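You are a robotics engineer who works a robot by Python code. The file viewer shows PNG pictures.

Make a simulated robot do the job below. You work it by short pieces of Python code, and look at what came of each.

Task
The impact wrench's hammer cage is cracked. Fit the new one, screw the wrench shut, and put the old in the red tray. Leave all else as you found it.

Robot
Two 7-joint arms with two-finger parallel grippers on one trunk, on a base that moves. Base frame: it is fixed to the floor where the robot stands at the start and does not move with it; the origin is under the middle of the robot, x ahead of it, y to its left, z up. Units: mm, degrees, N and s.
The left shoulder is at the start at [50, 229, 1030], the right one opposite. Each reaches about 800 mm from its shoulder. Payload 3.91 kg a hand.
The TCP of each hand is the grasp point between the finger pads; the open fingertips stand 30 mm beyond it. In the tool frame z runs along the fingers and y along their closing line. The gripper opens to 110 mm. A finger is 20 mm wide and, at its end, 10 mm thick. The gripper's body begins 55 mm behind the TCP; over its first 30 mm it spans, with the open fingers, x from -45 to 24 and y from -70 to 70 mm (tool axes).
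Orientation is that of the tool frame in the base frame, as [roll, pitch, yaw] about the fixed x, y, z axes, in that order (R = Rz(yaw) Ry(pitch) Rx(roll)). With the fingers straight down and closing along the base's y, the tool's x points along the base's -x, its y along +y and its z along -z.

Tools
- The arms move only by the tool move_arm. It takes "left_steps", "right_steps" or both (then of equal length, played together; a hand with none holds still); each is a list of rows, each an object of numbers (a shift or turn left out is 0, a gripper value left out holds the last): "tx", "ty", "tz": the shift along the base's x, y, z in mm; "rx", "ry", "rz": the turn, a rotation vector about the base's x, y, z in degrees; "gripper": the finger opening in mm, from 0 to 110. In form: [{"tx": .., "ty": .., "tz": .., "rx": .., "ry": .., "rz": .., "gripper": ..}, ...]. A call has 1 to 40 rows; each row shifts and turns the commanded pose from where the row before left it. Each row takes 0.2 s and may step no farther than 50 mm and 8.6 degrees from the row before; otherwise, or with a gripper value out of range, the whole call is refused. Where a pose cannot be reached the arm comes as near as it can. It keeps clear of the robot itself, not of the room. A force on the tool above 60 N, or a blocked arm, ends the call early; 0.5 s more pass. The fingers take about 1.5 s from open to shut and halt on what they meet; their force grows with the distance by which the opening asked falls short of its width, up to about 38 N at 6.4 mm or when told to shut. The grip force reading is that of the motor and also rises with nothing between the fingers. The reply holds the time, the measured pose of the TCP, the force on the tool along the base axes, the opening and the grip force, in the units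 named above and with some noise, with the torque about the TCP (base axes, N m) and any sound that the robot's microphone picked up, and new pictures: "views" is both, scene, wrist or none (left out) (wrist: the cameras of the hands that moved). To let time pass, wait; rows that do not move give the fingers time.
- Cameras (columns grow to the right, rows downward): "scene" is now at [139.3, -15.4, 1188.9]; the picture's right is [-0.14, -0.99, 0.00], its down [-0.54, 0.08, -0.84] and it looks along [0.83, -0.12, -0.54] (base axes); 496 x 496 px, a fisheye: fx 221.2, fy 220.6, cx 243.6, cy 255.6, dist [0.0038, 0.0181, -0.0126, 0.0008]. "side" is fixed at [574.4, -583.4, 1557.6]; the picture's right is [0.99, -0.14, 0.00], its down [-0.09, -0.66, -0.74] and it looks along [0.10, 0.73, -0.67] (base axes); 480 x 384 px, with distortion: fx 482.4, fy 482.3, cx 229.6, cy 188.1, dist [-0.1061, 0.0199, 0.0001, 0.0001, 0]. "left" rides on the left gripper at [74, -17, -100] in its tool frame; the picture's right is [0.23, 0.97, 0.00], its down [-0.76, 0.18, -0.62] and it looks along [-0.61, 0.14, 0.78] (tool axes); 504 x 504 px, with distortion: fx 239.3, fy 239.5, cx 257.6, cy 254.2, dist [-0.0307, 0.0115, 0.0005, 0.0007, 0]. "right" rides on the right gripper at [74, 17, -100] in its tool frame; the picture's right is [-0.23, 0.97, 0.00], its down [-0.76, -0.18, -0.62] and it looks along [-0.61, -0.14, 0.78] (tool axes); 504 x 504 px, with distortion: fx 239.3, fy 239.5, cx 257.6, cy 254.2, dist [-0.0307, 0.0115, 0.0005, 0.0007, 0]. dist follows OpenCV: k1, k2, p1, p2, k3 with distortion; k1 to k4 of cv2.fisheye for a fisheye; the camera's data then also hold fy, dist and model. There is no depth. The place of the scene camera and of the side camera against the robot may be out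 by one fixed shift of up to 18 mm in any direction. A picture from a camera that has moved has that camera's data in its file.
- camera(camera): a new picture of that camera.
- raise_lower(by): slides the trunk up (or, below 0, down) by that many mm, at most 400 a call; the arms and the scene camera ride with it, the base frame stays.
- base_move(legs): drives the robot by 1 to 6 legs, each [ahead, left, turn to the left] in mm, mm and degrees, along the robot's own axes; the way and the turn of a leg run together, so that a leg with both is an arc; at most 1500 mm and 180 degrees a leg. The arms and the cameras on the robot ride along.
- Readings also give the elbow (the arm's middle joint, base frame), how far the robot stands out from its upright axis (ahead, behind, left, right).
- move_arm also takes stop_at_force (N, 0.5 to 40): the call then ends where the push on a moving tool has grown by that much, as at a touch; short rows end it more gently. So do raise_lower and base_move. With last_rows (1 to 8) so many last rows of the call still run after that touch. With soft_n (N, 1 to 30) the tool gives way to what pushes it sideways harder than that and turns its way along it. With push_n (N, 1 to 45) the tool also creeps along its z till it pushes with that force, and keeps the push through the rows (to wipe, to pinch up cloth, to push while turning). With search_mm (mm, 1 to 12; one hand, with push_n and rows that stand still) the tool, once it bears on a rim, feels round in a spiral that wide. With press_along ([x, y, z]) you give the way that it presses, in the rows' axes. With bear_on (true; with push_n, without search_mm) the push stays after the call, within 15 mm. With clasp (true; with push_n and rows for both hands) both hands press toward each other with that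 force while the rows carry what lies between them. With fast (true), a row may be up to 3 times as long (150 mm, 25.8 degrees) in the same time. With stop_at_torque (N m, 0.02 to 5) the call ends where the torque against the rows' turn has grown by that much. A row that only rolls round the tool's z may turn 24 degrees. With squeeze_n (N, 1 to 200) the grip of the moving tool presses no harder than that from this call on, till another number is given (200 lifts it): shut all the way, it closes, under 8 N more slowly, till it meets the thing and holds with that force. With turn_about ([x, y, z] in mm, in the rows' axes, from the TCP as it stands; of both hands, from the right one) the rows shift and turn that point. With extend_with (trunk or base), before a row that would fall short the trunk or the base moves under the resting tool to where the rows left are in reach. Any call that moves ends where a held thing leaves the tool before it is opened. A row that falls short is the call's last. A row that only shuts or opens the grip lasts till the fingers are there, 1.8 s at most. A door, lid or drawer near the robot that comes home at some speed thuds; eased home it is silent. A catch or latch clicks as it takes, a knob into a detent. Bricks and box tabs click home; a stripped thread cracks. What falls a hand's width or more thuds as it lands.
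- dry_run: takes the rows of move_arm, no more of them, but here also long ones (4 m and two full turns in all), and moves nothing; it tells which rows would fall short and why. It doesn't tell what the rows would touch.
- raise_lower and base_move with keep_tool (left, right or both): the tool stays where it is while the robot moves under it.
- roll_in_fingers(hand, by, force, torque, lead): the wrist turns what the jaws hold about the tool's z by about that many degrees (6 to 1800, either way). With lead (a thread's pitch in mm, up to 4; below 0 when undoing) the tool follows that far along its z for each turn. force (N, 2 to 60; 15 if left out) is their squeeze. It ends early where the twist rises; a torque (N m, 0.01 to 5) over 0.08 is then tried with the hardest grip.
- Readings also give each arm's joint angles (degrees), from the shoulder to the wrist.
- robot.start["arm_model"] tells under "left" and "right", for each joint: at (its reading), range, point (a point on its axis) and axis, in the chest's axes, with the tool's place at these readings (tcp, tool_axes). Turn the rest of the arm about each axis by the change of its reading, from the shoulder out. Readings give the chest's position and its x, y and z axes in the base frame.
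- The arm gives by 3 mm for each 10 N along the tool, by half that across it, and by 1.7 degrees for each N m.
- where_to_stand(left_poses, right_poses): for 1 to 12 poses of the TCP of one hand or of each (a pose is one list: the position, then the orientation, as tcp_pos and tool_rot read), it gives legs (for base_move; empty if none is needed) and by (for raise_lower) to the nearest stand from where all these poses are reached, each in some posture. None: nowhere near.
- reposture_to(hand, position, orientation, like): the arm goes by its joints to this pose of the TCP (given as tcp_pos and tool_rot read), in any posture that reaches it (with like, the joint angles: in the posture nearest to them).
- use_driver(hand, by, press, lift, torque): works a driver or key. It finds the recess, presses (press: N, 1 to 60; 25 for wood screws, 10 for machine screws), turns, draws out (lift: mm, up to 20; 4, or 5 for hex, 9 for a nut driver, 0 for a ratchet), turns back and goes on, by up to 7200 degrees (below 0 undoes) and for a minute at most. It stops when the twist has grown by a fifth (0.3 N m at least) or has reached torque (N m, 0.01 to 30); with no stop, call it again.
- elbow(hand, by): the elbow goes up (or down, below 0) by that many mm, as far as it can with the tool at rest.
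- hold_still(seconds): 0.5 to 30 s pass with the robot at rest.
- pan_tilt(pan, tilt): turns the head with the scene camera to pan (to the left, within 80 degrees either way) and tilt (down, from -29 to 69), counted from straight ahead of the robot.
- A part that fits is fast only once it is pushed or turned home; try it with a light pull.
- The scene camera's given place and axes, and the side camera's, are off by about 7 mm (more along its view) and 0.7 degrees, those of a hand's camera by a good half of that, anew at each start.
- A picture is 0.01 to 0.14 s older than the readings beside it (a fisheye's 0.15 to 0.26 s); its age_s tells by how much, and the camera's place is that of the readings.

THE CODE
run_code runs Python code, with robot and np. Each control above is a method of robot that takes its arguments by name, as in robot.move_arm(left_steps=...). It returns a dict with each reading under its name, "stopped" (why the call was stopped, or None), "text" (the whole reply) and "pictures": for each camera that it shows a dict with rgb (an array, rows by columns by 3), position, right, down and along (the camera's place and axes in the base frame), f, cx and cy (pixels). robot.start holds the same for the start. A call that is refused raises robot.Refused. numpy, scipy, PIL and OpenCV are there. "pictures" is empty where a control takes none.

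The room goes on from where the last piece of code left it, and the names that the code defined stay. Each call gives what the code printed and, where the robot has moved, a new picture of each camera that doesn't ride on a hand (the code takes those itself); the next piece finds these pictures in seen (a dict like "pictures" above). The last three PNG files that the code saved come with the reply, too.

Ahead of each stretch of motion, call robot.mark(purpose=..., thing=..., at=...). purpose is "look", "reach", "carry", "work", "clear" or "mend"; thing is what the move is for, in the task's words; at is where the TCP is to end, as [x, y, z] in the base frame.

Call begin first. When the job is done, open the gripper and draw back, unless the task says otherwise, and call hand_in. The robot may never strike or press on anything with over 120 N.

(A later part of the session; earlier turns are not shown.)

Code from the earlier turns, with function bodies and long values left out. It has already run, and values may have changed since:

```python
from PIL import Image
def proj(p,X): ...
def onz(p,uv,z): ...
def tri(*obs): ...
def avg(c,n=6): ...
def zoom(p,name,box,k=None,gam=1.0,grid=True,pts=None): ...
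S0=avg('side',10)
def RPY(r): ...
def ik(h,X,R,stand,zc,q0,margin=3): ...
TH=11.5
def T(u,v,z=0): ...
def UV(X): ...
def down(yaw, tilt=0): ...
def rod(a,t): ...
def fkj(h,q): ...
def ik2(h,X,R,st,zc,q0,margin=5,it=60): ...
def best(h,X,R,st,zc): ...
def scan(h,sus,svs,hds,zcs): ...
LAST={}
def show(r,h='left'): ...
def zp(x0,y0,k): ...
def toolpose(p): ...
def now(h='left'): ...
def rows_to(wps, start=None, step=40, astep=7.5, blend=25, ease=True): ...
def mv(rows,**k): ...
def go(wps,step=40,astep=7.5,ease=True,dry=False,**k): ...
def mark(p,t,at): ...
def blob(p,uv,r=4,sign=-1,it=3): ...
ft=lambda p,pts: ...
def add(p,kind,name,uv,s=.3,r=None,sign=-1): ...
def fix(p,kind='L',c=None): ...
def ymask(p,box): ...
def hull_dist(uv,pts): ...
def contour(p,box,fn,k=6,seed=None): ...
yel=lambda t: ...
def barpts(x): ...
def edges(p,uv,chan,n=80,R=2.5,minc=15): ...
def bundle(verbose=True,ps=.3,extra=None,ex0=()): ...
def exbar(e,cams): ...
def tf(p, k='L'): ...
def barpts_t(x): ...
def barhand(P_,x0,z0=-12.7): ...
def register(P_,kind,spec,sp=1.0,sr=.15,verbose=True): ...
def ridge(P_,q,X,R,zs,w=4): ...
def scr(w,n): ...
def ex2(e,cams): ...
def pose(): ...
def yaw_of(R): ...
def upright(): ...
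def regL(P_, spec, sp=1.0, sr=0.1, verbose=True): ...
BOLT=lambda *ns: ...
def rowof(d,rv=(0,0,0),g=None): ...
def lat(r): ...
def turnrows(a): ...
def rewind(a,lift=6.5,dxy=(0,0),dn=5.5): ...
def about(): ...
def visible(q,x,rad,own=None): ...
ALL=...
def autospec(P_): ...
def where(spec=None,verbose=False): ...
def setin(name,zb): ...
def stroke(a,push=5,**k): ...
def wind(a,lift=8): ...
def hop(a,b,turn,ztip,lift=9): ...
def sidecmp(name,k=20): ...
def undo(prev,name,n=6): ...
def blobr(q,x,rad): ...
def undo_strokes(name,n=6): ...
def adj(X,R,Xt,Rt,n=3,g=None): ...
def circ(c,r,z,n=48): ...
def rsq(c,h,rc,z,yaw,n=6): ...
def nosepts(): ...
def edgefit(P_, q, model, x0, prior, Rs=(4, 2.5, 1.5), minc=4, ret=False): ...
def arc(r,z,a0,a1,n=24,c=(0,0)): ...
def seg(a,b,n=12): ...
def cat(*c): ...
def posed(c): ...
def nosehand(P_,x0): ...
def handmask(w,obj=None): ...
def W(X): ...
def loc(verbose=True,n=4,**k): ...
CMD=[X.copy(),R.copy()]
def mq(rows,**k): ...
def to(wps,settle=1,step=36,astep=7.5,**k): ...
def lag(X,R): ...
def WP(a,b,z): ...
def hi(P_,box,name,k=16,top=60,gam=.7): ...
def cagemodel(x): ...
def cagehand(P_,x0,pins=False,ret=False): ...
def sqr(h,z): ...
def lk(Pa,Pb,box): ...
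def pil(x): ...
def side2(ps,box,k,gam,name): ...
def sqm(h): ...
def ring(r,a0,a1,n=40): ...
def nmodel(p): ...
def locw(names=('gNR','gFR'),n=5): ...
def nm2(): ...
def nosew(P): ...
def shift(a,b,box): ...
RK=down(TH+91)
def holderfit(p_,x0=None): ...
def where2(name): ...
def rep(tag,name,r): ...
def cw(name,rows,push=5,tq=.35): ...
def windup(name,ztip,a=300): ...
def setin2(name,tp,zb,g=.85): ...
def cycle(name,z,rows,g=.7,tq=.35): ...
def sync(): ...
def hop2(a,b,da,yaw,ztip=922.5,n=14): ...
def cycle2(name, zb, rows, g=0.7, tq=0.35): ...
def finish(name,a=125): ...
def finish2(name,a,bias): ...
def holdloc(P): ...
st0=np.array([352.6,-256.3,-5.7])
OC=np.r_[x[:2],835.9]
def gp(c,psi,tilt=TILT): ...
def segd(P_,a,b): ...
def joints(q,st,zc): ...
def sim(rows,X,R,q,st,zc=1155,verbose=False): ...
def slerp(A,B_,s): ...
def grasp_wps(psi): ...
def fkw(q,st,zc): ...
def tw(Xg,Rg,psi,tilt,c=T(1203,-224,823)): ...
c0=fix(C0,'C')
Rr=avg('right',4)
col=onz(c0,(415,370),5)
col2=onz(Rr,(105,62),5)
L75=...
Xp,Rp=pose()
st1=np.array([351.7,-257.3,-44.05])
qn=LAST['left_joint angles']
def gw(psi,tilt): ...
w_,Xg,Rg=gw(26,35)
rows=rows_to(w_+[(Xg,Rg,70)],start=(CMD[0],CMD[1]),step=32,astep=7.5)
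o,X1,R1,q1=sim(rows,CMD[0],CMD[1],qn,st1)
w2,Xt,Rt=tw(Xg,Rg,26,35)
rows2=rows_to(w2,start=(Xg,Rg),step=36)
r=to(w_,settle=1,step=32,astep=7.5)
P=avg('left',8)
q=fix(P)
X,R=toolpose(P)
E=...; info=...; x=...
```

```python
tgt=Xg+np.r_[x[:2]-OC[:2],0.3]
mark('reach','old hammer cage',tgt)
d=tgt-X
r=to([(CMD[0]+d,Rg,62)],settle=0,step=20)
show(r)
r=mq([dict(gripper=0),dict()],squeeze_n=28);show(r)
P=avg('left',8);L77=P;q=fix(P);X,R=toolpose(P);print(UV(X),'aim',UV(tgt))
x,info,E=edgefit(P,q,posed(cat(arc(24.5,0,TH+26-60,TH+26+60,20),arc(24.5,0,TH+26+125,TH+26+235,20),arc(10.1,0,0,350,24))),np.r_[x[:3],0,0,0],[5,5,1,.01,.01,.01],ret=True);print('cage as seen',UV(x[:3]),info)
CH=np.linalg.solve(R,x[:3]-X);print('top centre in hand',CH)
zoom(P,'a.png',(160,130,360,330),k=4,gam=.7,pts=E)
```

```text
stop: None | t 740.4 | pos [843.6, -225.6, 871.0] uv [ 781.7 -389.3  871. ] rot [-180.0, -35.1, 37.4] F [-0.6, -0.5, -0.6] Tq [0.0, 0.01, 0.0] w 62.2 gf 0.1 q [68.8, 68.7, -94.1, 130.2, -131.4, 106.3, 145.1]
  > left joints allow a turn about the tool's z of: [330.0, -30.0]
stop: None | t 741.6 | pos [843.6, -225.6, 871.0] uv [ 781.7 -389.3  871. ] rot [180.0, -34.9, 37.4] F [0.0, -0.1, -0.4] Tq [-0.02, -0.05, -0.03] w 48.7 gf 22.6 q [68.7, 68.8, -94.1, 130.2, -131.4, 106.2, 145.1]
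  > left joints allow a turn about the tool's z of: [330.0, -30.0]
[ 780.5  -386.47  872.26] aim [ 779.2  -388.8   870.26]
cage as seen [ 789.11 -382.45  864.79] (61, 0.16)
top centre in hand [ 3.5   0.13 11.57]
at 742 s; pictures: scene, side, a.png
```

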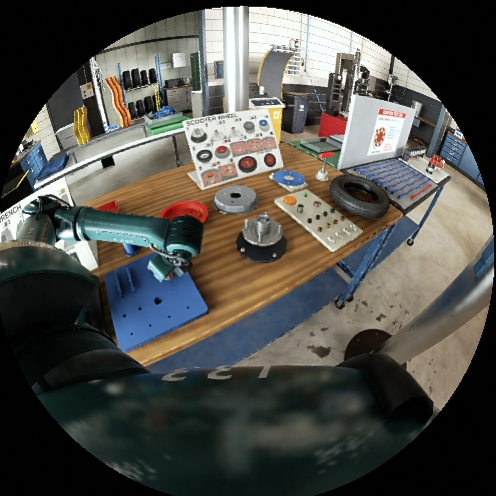

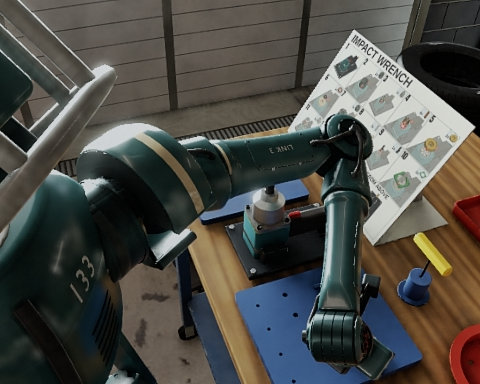

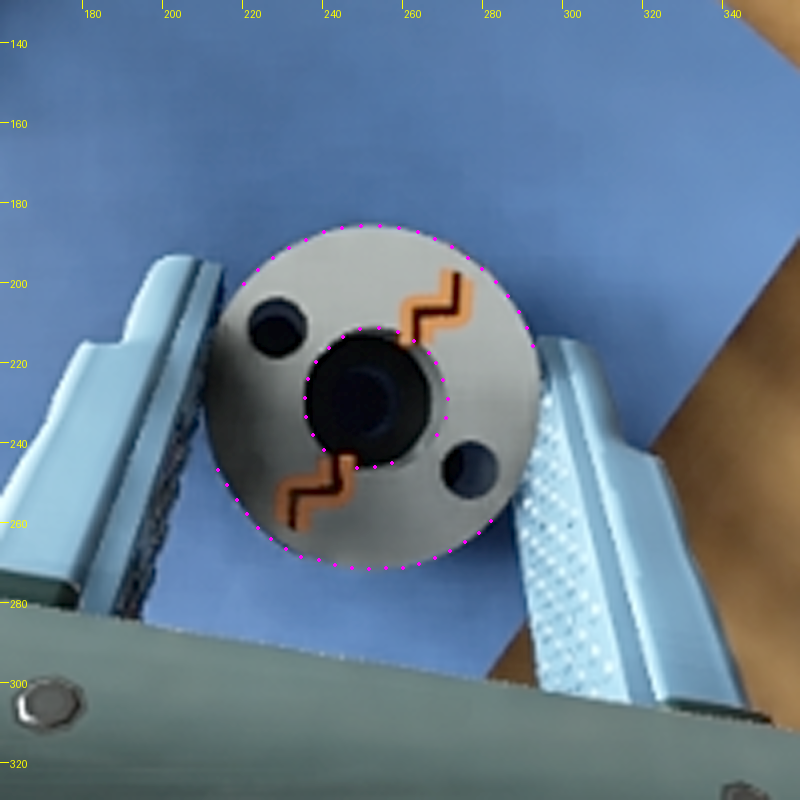

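```python
qn=LAST['left_joint angles']
offc=Rg@CH+[0,0,-28]   # TCP -> cage's underside centre
c=T(1205,-220,824);Xt=c-offc
w2=[(CMD[0]+Rg@[0,0,-10]+[0,0,55],Rg,None),(T(885,-390,1005),Rg,None),(T(1010,-355,1003),Rg,None),(T(1130,-290,968),Rg,None),(Xt+[0,0,62],Rg,None),(Xt+[0,0,38],Rg,None)]
rows=rows_to(w2,start=(CMD[0],CMD[1]),step=32)
o=sim(rows_to(w2+[(Xt,Rg,None)],start=(CMD[0],CMD[1]),step=32),CMD[0],CMD[1],qn,st1)[0];print(o)
dr=robot.dry_run(left_steps=rows_to(w2+[(Xt-[0,0,4],Rg,None)],start=(CMD[0],CMD[1]),step=32))['text'];print(dr)
if 'every row' in dr and o['axis']['board']>72 and o['hand']['board']>20:
    mark('carry','old hammer cage',Xt)
    r=to(w2,settle=1,step=32);show(r);print(UV(r['left_elbow']))
    P=avg('left',8);L78=P;q=fix(P);X,R=toolpose(P);lag(X,R)
    rim=np.array([T(u,v,848) for u in(1161,1268) for v in np.linspace(-282,-144,8)]+[T(u,v,848) for v in(-282,-144) for u in np.linspace(1161,1268,8)])
    zoom(P,'a.png',(60,20,450,340),k=3,gam=.7,pts=proj(q,np.vstack([rim,circ(X+offc,24.5,824,24)])))
```

```text
{'q': array([  68.,   62.,  -88.,   24., -108.,   50.,   56.]), 'el': array([ 814., -212., 1095.]), 'e': np.float64(0.3), 'axis': {'anvil': 144, 'key': 108, 'board': 83}, 'hand': {'anvil': 193, 'key': 31, 'board': 33}}
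every row is in reach
stop: None | t 746.2 | pos [1215.6, 20.0, 898.1] uv [1195.2 -222.8  898.1] rot [-179.9, -34.9, 37.4] F [0.0, 0.3, -3.8] Tq [-0.02, 0.03, -0.02] w 48.7 gf 22.4 q [70.4, 67.0, -79.7, 33.0, -117.2, 57.4, 57.9]
  > left joints allow a turn about the tool's z of: [230.0, -110.0]
[ 814.29 -185.87 1108.8 ]
   true-cmd [-1.71  2.32  0.76] [ 0.09  0.07 -0.17]
at 746 s; pictures: scene, side, a.png
```

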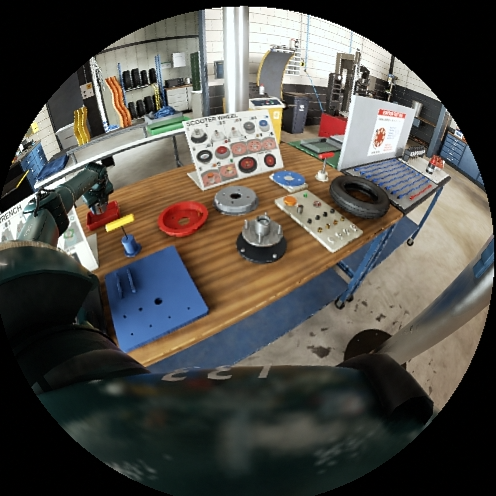

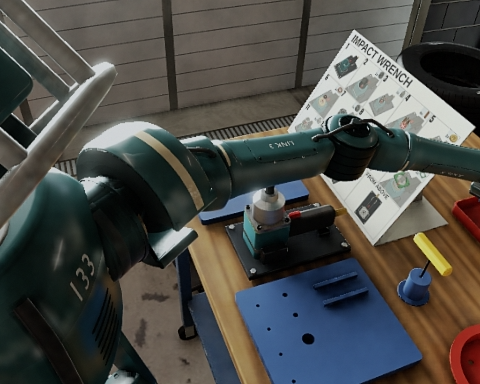

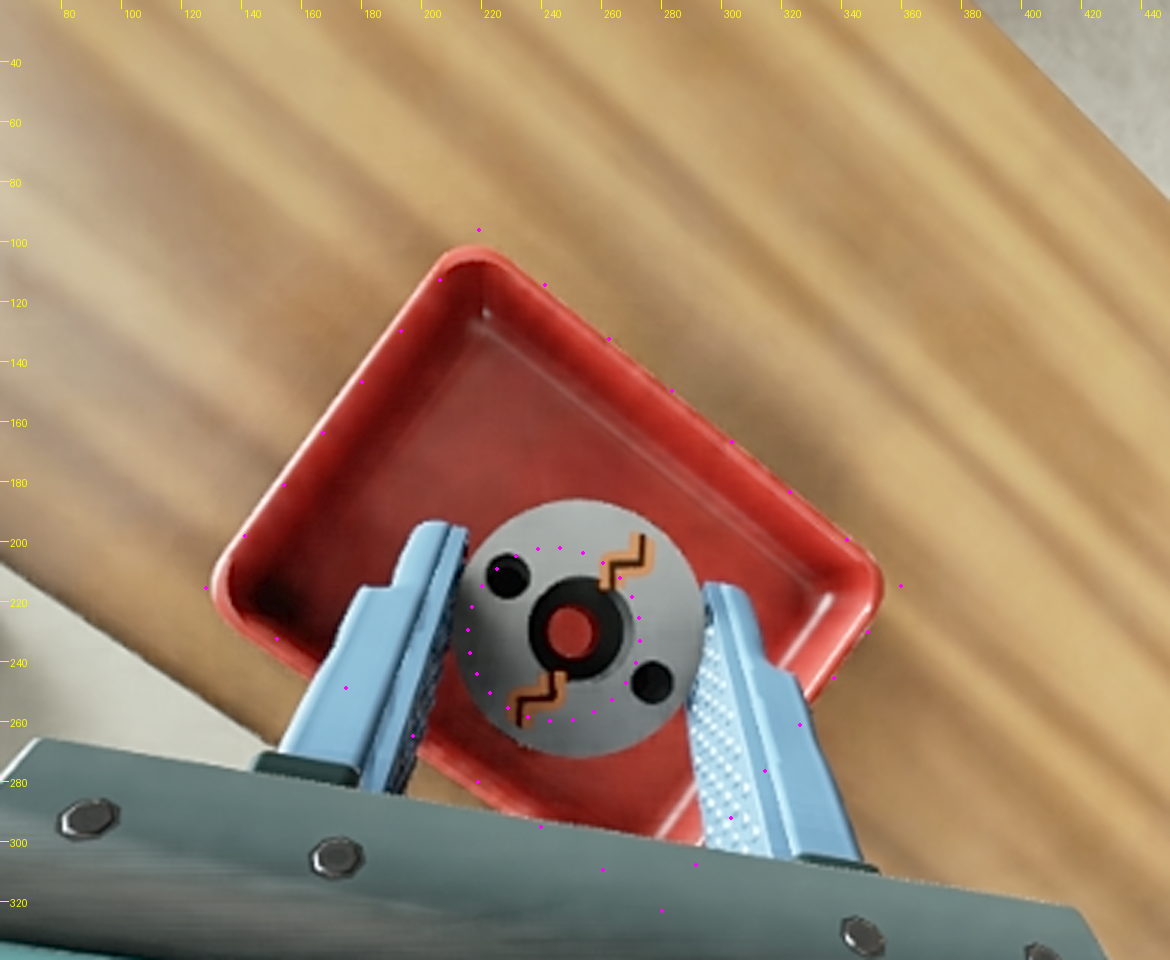

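```python
d=T(5,-2,0)
rows=[dict(tx=d[0]*.3,ty=d[1]*.3,tz=-5),dict(tx=d[0]*.45,ty=d[1]*.45,tz=-12),dict(tx=d[0]*.25,ty=d[1]*.25,tz=-10)]
slow=[dict(tz=-4),dict(tz=-3),dict(tz=-3),dict(tz=-2),dict(tz=-2),dict(tz=-2),dict(tz=-1.5)]
dr=robot.dry_run(left_steps=rows+slow)['text'];print(dr)
print(sim(rows+slow,CMD[0],CMD[1],LAST['left_joint angles'],st1,zc=LAST['chest position'][2])[0])
if 'every row' in dr:
    mark('carry','old hammer cage',CMD[0]+d+[0,0,-39])
    r=mq(rows);show(r)
    r=mq(slow,stop_at_force=4);show(r)
    P=avg('left',6);L79=P;X,R=toolpose(P);print('underside',UV(X+offc))
    zoom(P,'a.png',(60,40,450,340),k=3,gam=.7)
```

```text
every row is in reach
{'q': array([  67.,   55.,  -77.,   11., -112.,   49.,   48.]), 'el': array([ 813., -244., 1080.]), 'e': np.float64(0.2), 'axis': {'anvil': 151, 'key': 99, 'board': 83}, 'hand': {'anvil': 320, 'key': 114, 'board': 45}}
stop: None | t 747.2 | pos [1220.2, 18.4, 869.5] uv [1199.4 -225.2  869.5] rot [180.0, -34.9, 37.5] F [-0.1, -0.9, -4.4] Tq [0.03, 0.04, 0.02] w 48.7 gf 22.6 q [67.5, 61.6, -78.9, 23.6, -114.7, 53.0, 54.6]
  > left joints allow a turn about the tool's z of: [220.0, -120.0]
   ! stopped in row 6 (left hand): the force on the tool changed by as much as was asked; the commanded pose now lies on the row's line, as far along as the tool got ["stopped in row 6 (left hand): the force on the tool changed by as much as was asked; the commanded pose now lies on the row's line, as far along as the tool got"]
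stop: stopped in row 6 (left hand): the force on the tool changed by as much as was asked; the commanded pose now lies on the row's line, as far along as the tool got | t 748.8 | pos [1221.0, 18.7, 859.1] uv [1200.2 -225.1  859.1] rot [179.9, -35.0, 37.5] F [-0.6, 0.3, -2.8] Tq [0.02, -0.01, 0.0] w 48.5 gf 22.9 q [66.6, 59.0, -78.3, 18.9, -113.6, 51.2, 52.5]
  > left joints allow a turn about the tool's z of: [220.0, -120.0]
  > stopped in row 6 (left hand): the force on the tool changed by as much as was asked; the commanded pose now lies on the row's line, as far along as the tool got
underside [1208.4  -221.55  824.07]
at 749 s; pictures: scene, side, a.png
```

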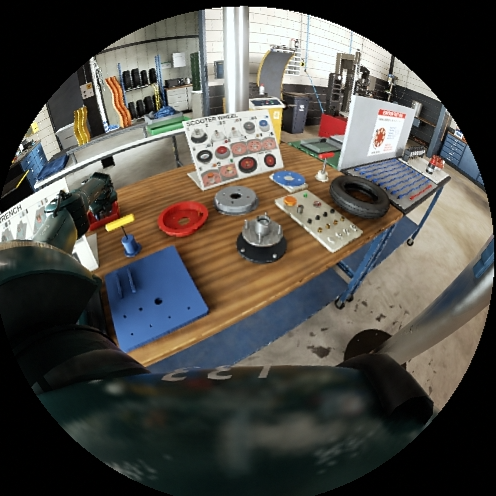

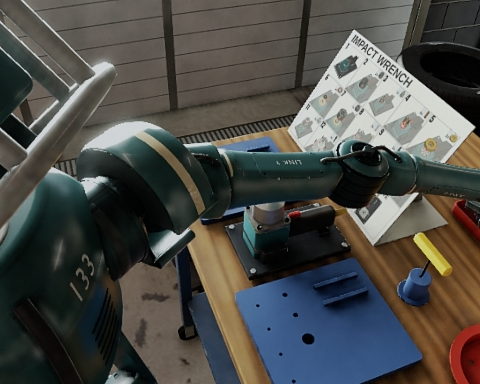

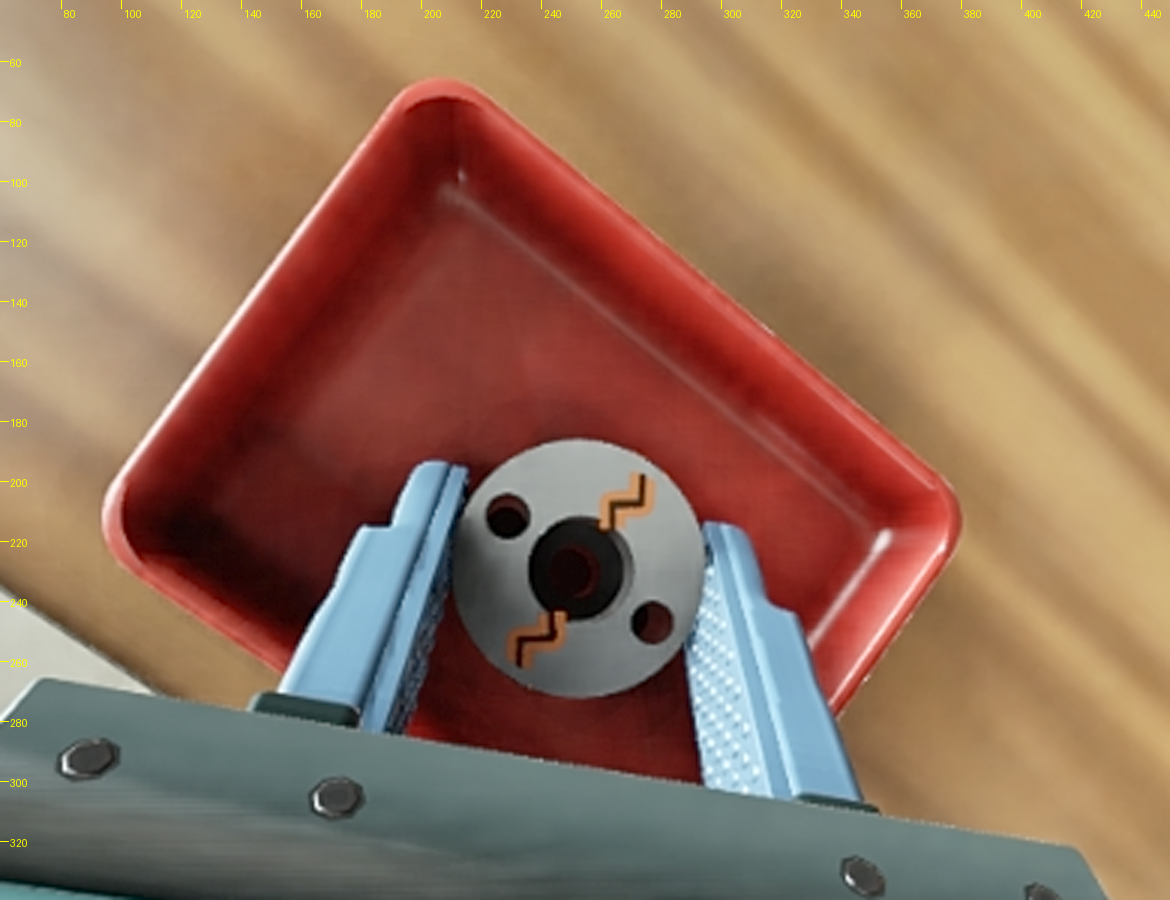

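```python
mark('clear','old hammer cage',CMD[0]+[0,0,62]+T(-10,-5,0))
r=mq([dict(gripper=60)]);show(r)
r=to([(CMD[0]+[0,0,40],Rg,60),(CMD[0]+[0,0,66]+T(-12,-8,0),Rg,60)],settle=0,step=25);show(r)
P=avg('left',8);L80=P
zoom(P,'a.png',(60,20,450,340),k=3,gam=.7)
w3=[(T(1125,-292,972),Rg,70),(T(1010,-355,1010),Rg,80),(T(880,-390,1060),Rg,80)]
rows=rows_to(w3,start=(CMD[0],CMD[1]),step=34)
print(sim(rows,CMD[0],CMD[1],LAST['left_joint angles'],st1,zc=LAST['chest position'][2])[0]);print(robot.dry_run(left_steps=rows)['text'])
```

```text
stop: None | t 749.4 | pos [1221.0, 19.0, 859.0] uv [1200.3 -224.8  859. ] rot [-180.0, -35.0, 37.4] F [-0.3, -0.6, -0.1] Tq [-0.04, -0.01, -0.01] w 59.9 gf 0.0 q [66.7, 58.8, -78.2, 18.4, -113.5, 51.1, 52.2]
  > left joints allow a turn about the tool's z of: [220.0, -120.0]
stop: None | t 750.8 | pos [1210.7, 7.5, 923.7] uv [1187.9 -234.   923.7] rot [-180.0, -35.0, 37.4] F [-0.4, -0.3, 0.0] Tq [0.0, 0.01, 0.0] w 59.9 gf 0.0 q [73.4, 69.9, -79.8, 40.3, -119.9, 62.2, 61.0]
  > left joints allow a turn about the tool's z of: [230.0, -110.0]
{'q': array([ 119.,   76., -110.,  119., -111.,  112.,  117.]), 'el': array([ 803., -139., 1192.]), 'e': np.float64(0.3), 'axis': {'anvil': 152, 'key': 154, 'board': 97}, 'hand': {'anvil': 252, 'key': 46, 'board': 34}}
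every row is in reach
at 751 s; pictures: scene, side, a.png
```

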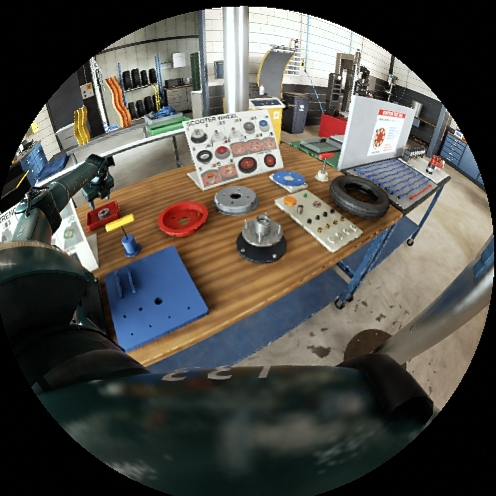

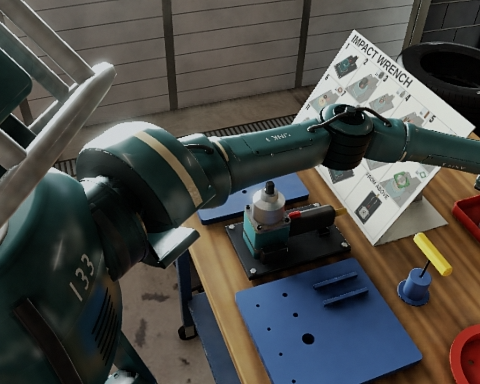

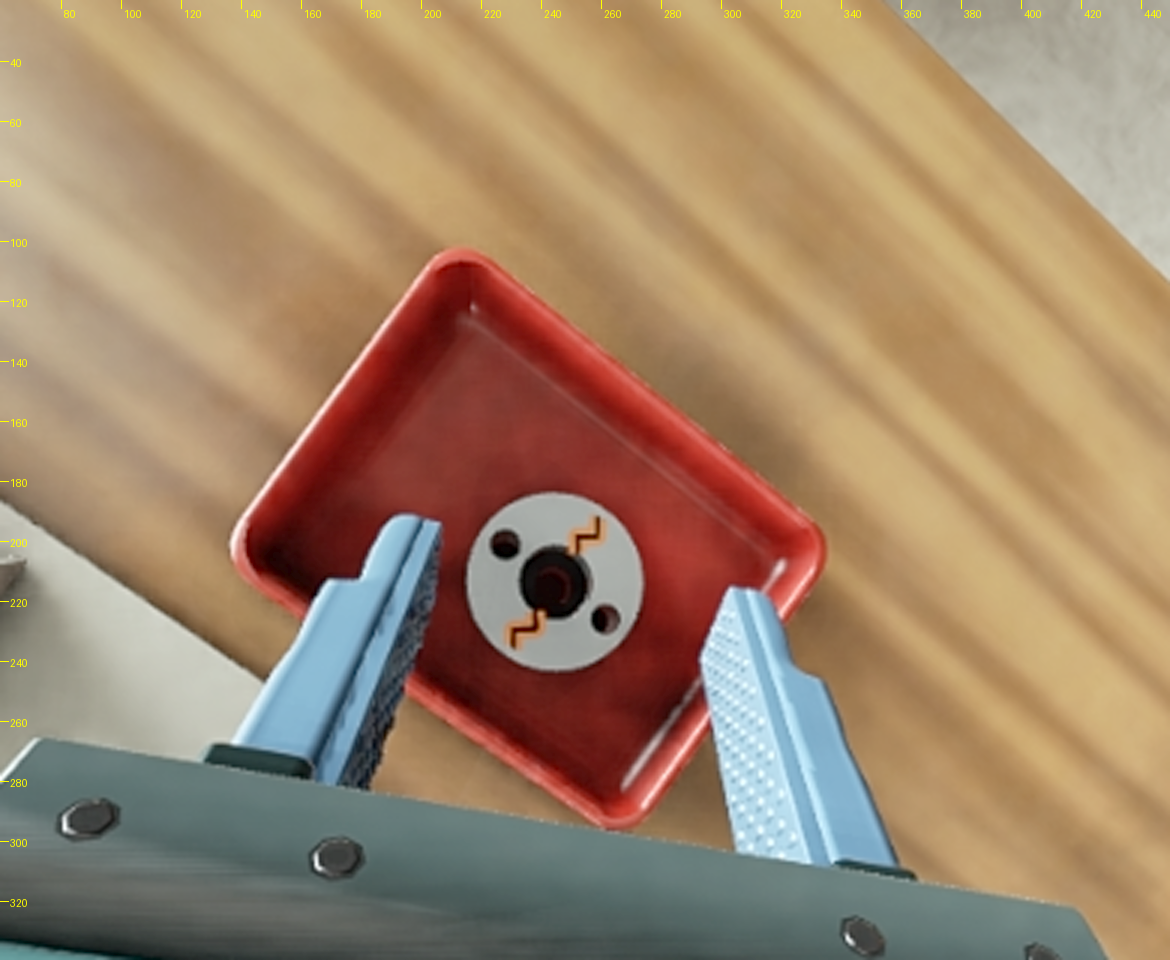

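```python
w3=[(T(1125,-292,972),Rg,70),(T(1020,-352,1012),Rg,80),(T(950,-375,1055),Rg,80)]
mark('clear','old hammer cage',w3[-1][0])
r=to(w3,settle=1,step=34);show(r)
S=avg('side',16);Sf=S
side2([S0,S],(150,20,480,384),2,.7,'a.png')
u,v=proj(fix(S,'S'),WP(0,0,925)).round().astype(int)
side2([S0,S],(u-32,v-36,u+32,v+36),11,.55,'b.png')
P=avg('left',8);Image.fromarray(P['rgb']).resize((1008,1008),Image.BICUBIC).save('c.png')
```

```text
stop: None | t 753.5 | pos [1004.8, -178.2, 1052.0] uv [ 949.1 -374.9 1052. ] rot [-179.9, -35.2, 37.4] F [-0.9, 0.7, 0.1] Tq [-0.01, -0.01, -0.04] w 79.8 gf 0.0 q [82.5, 78.2, -71.7, 107.5, -123.3, 110.7, 100.8]
  > left joints allow a turn about the tool's z of: [270.0, -70.0]
at 754 s; pictures: scene, side, a.png, b.png, c.png
```

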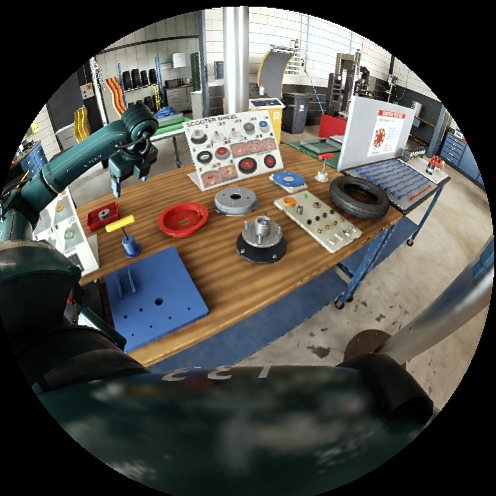

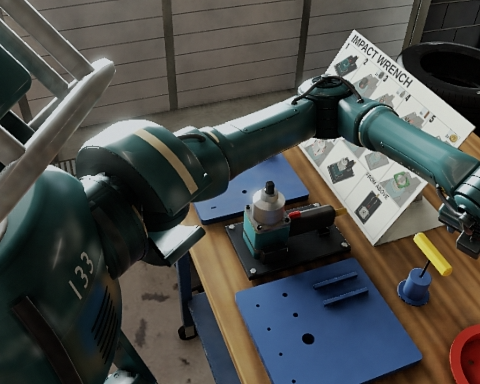

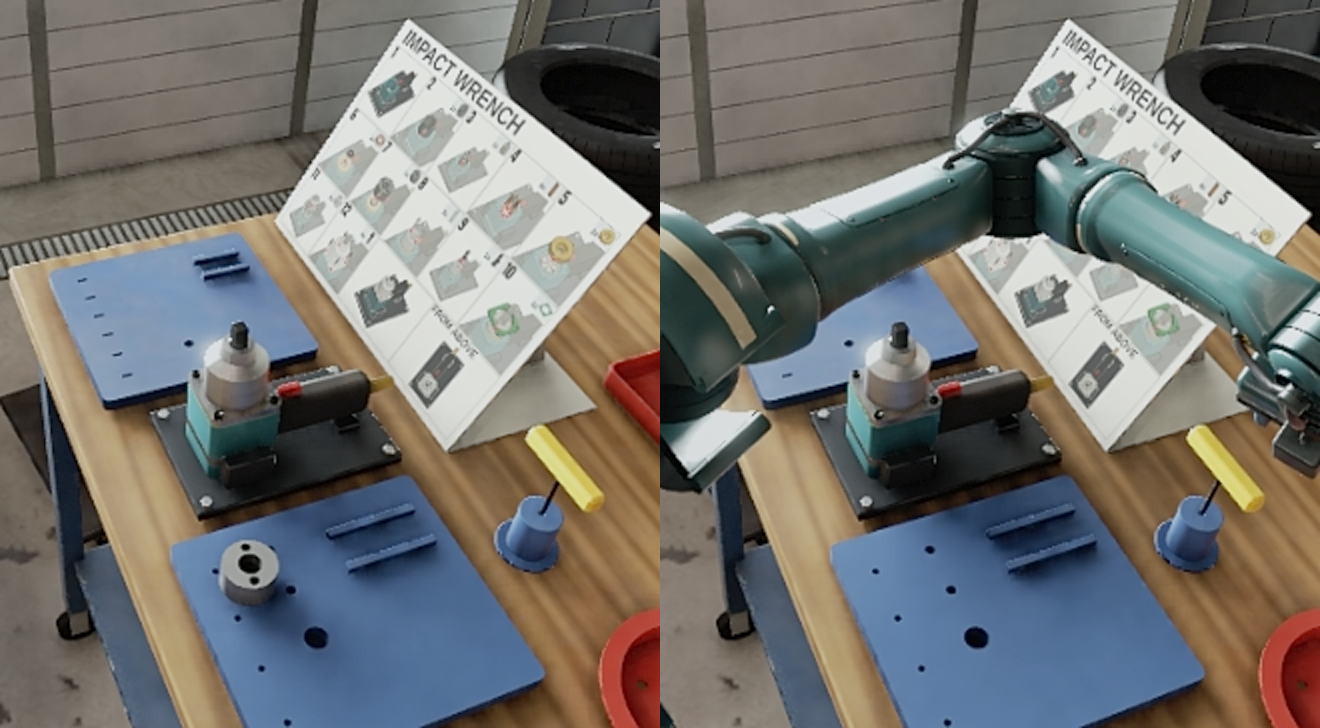

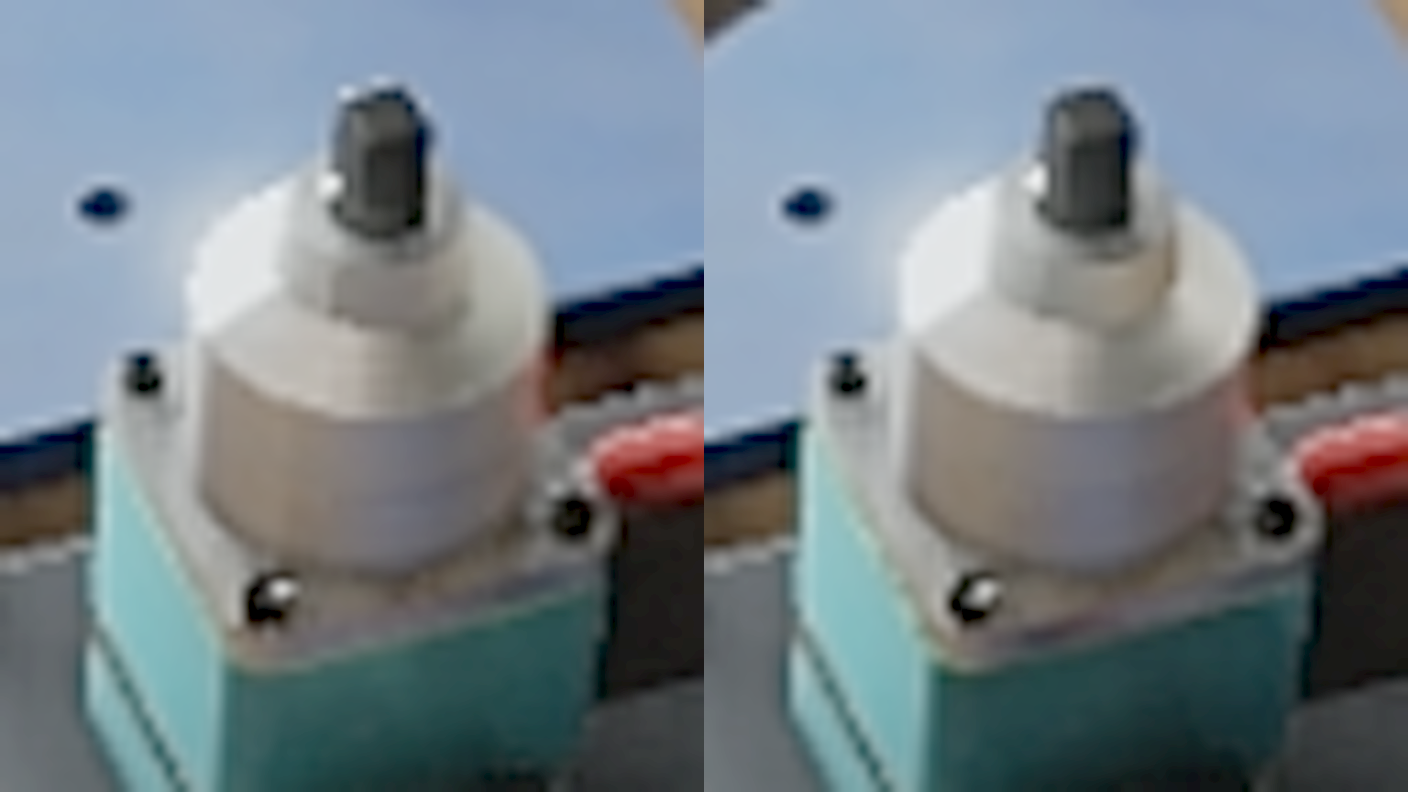

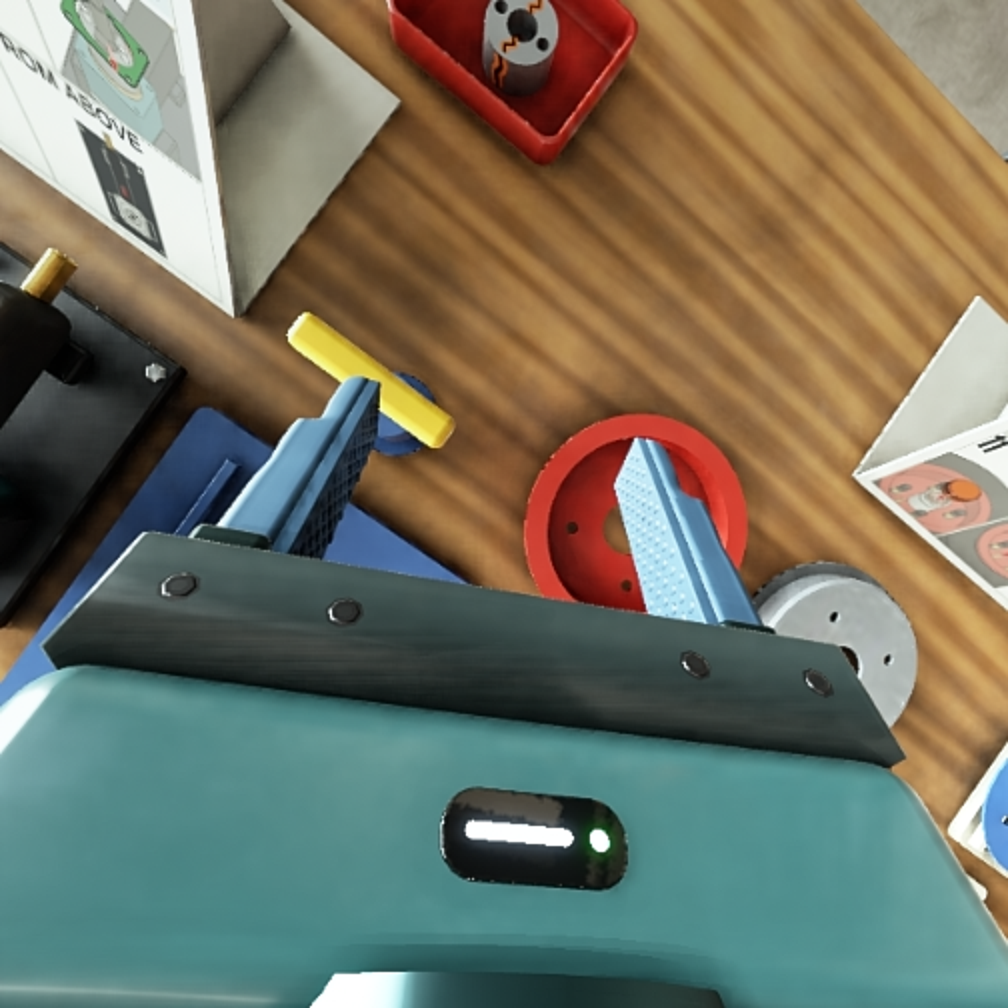

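```python
C=avg('scene',16)
zoom(C,'a.png',(270,95,380,195),k=9,gam=.85)
cf=fix(C,'C');x,e=tri((c0,(373,175)),(cf,(333,127)));print(x.round(0),e)
```

```text
[ 2130. -1738.   810.] [array([1.2, 0.2]), array([-1.5, -0.2])]
at 754 s; pictures: a.png
```

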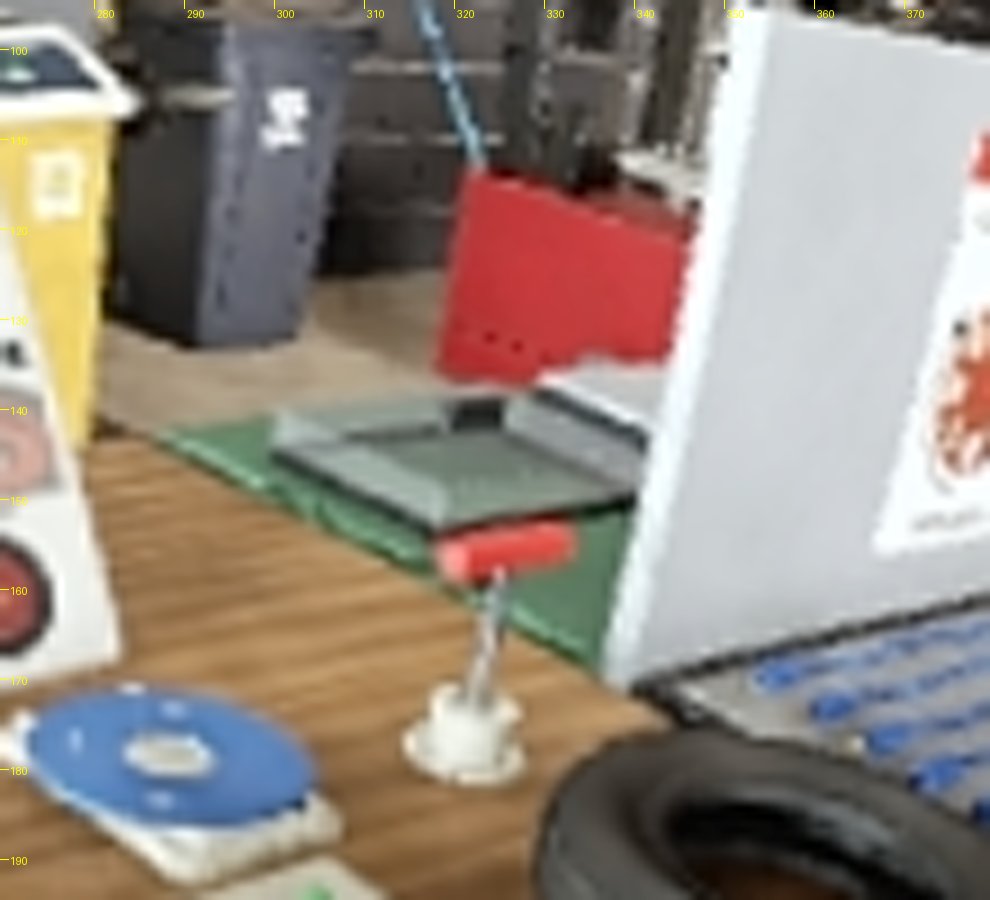

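Request:
hand_in()

```text
Handed in.
```

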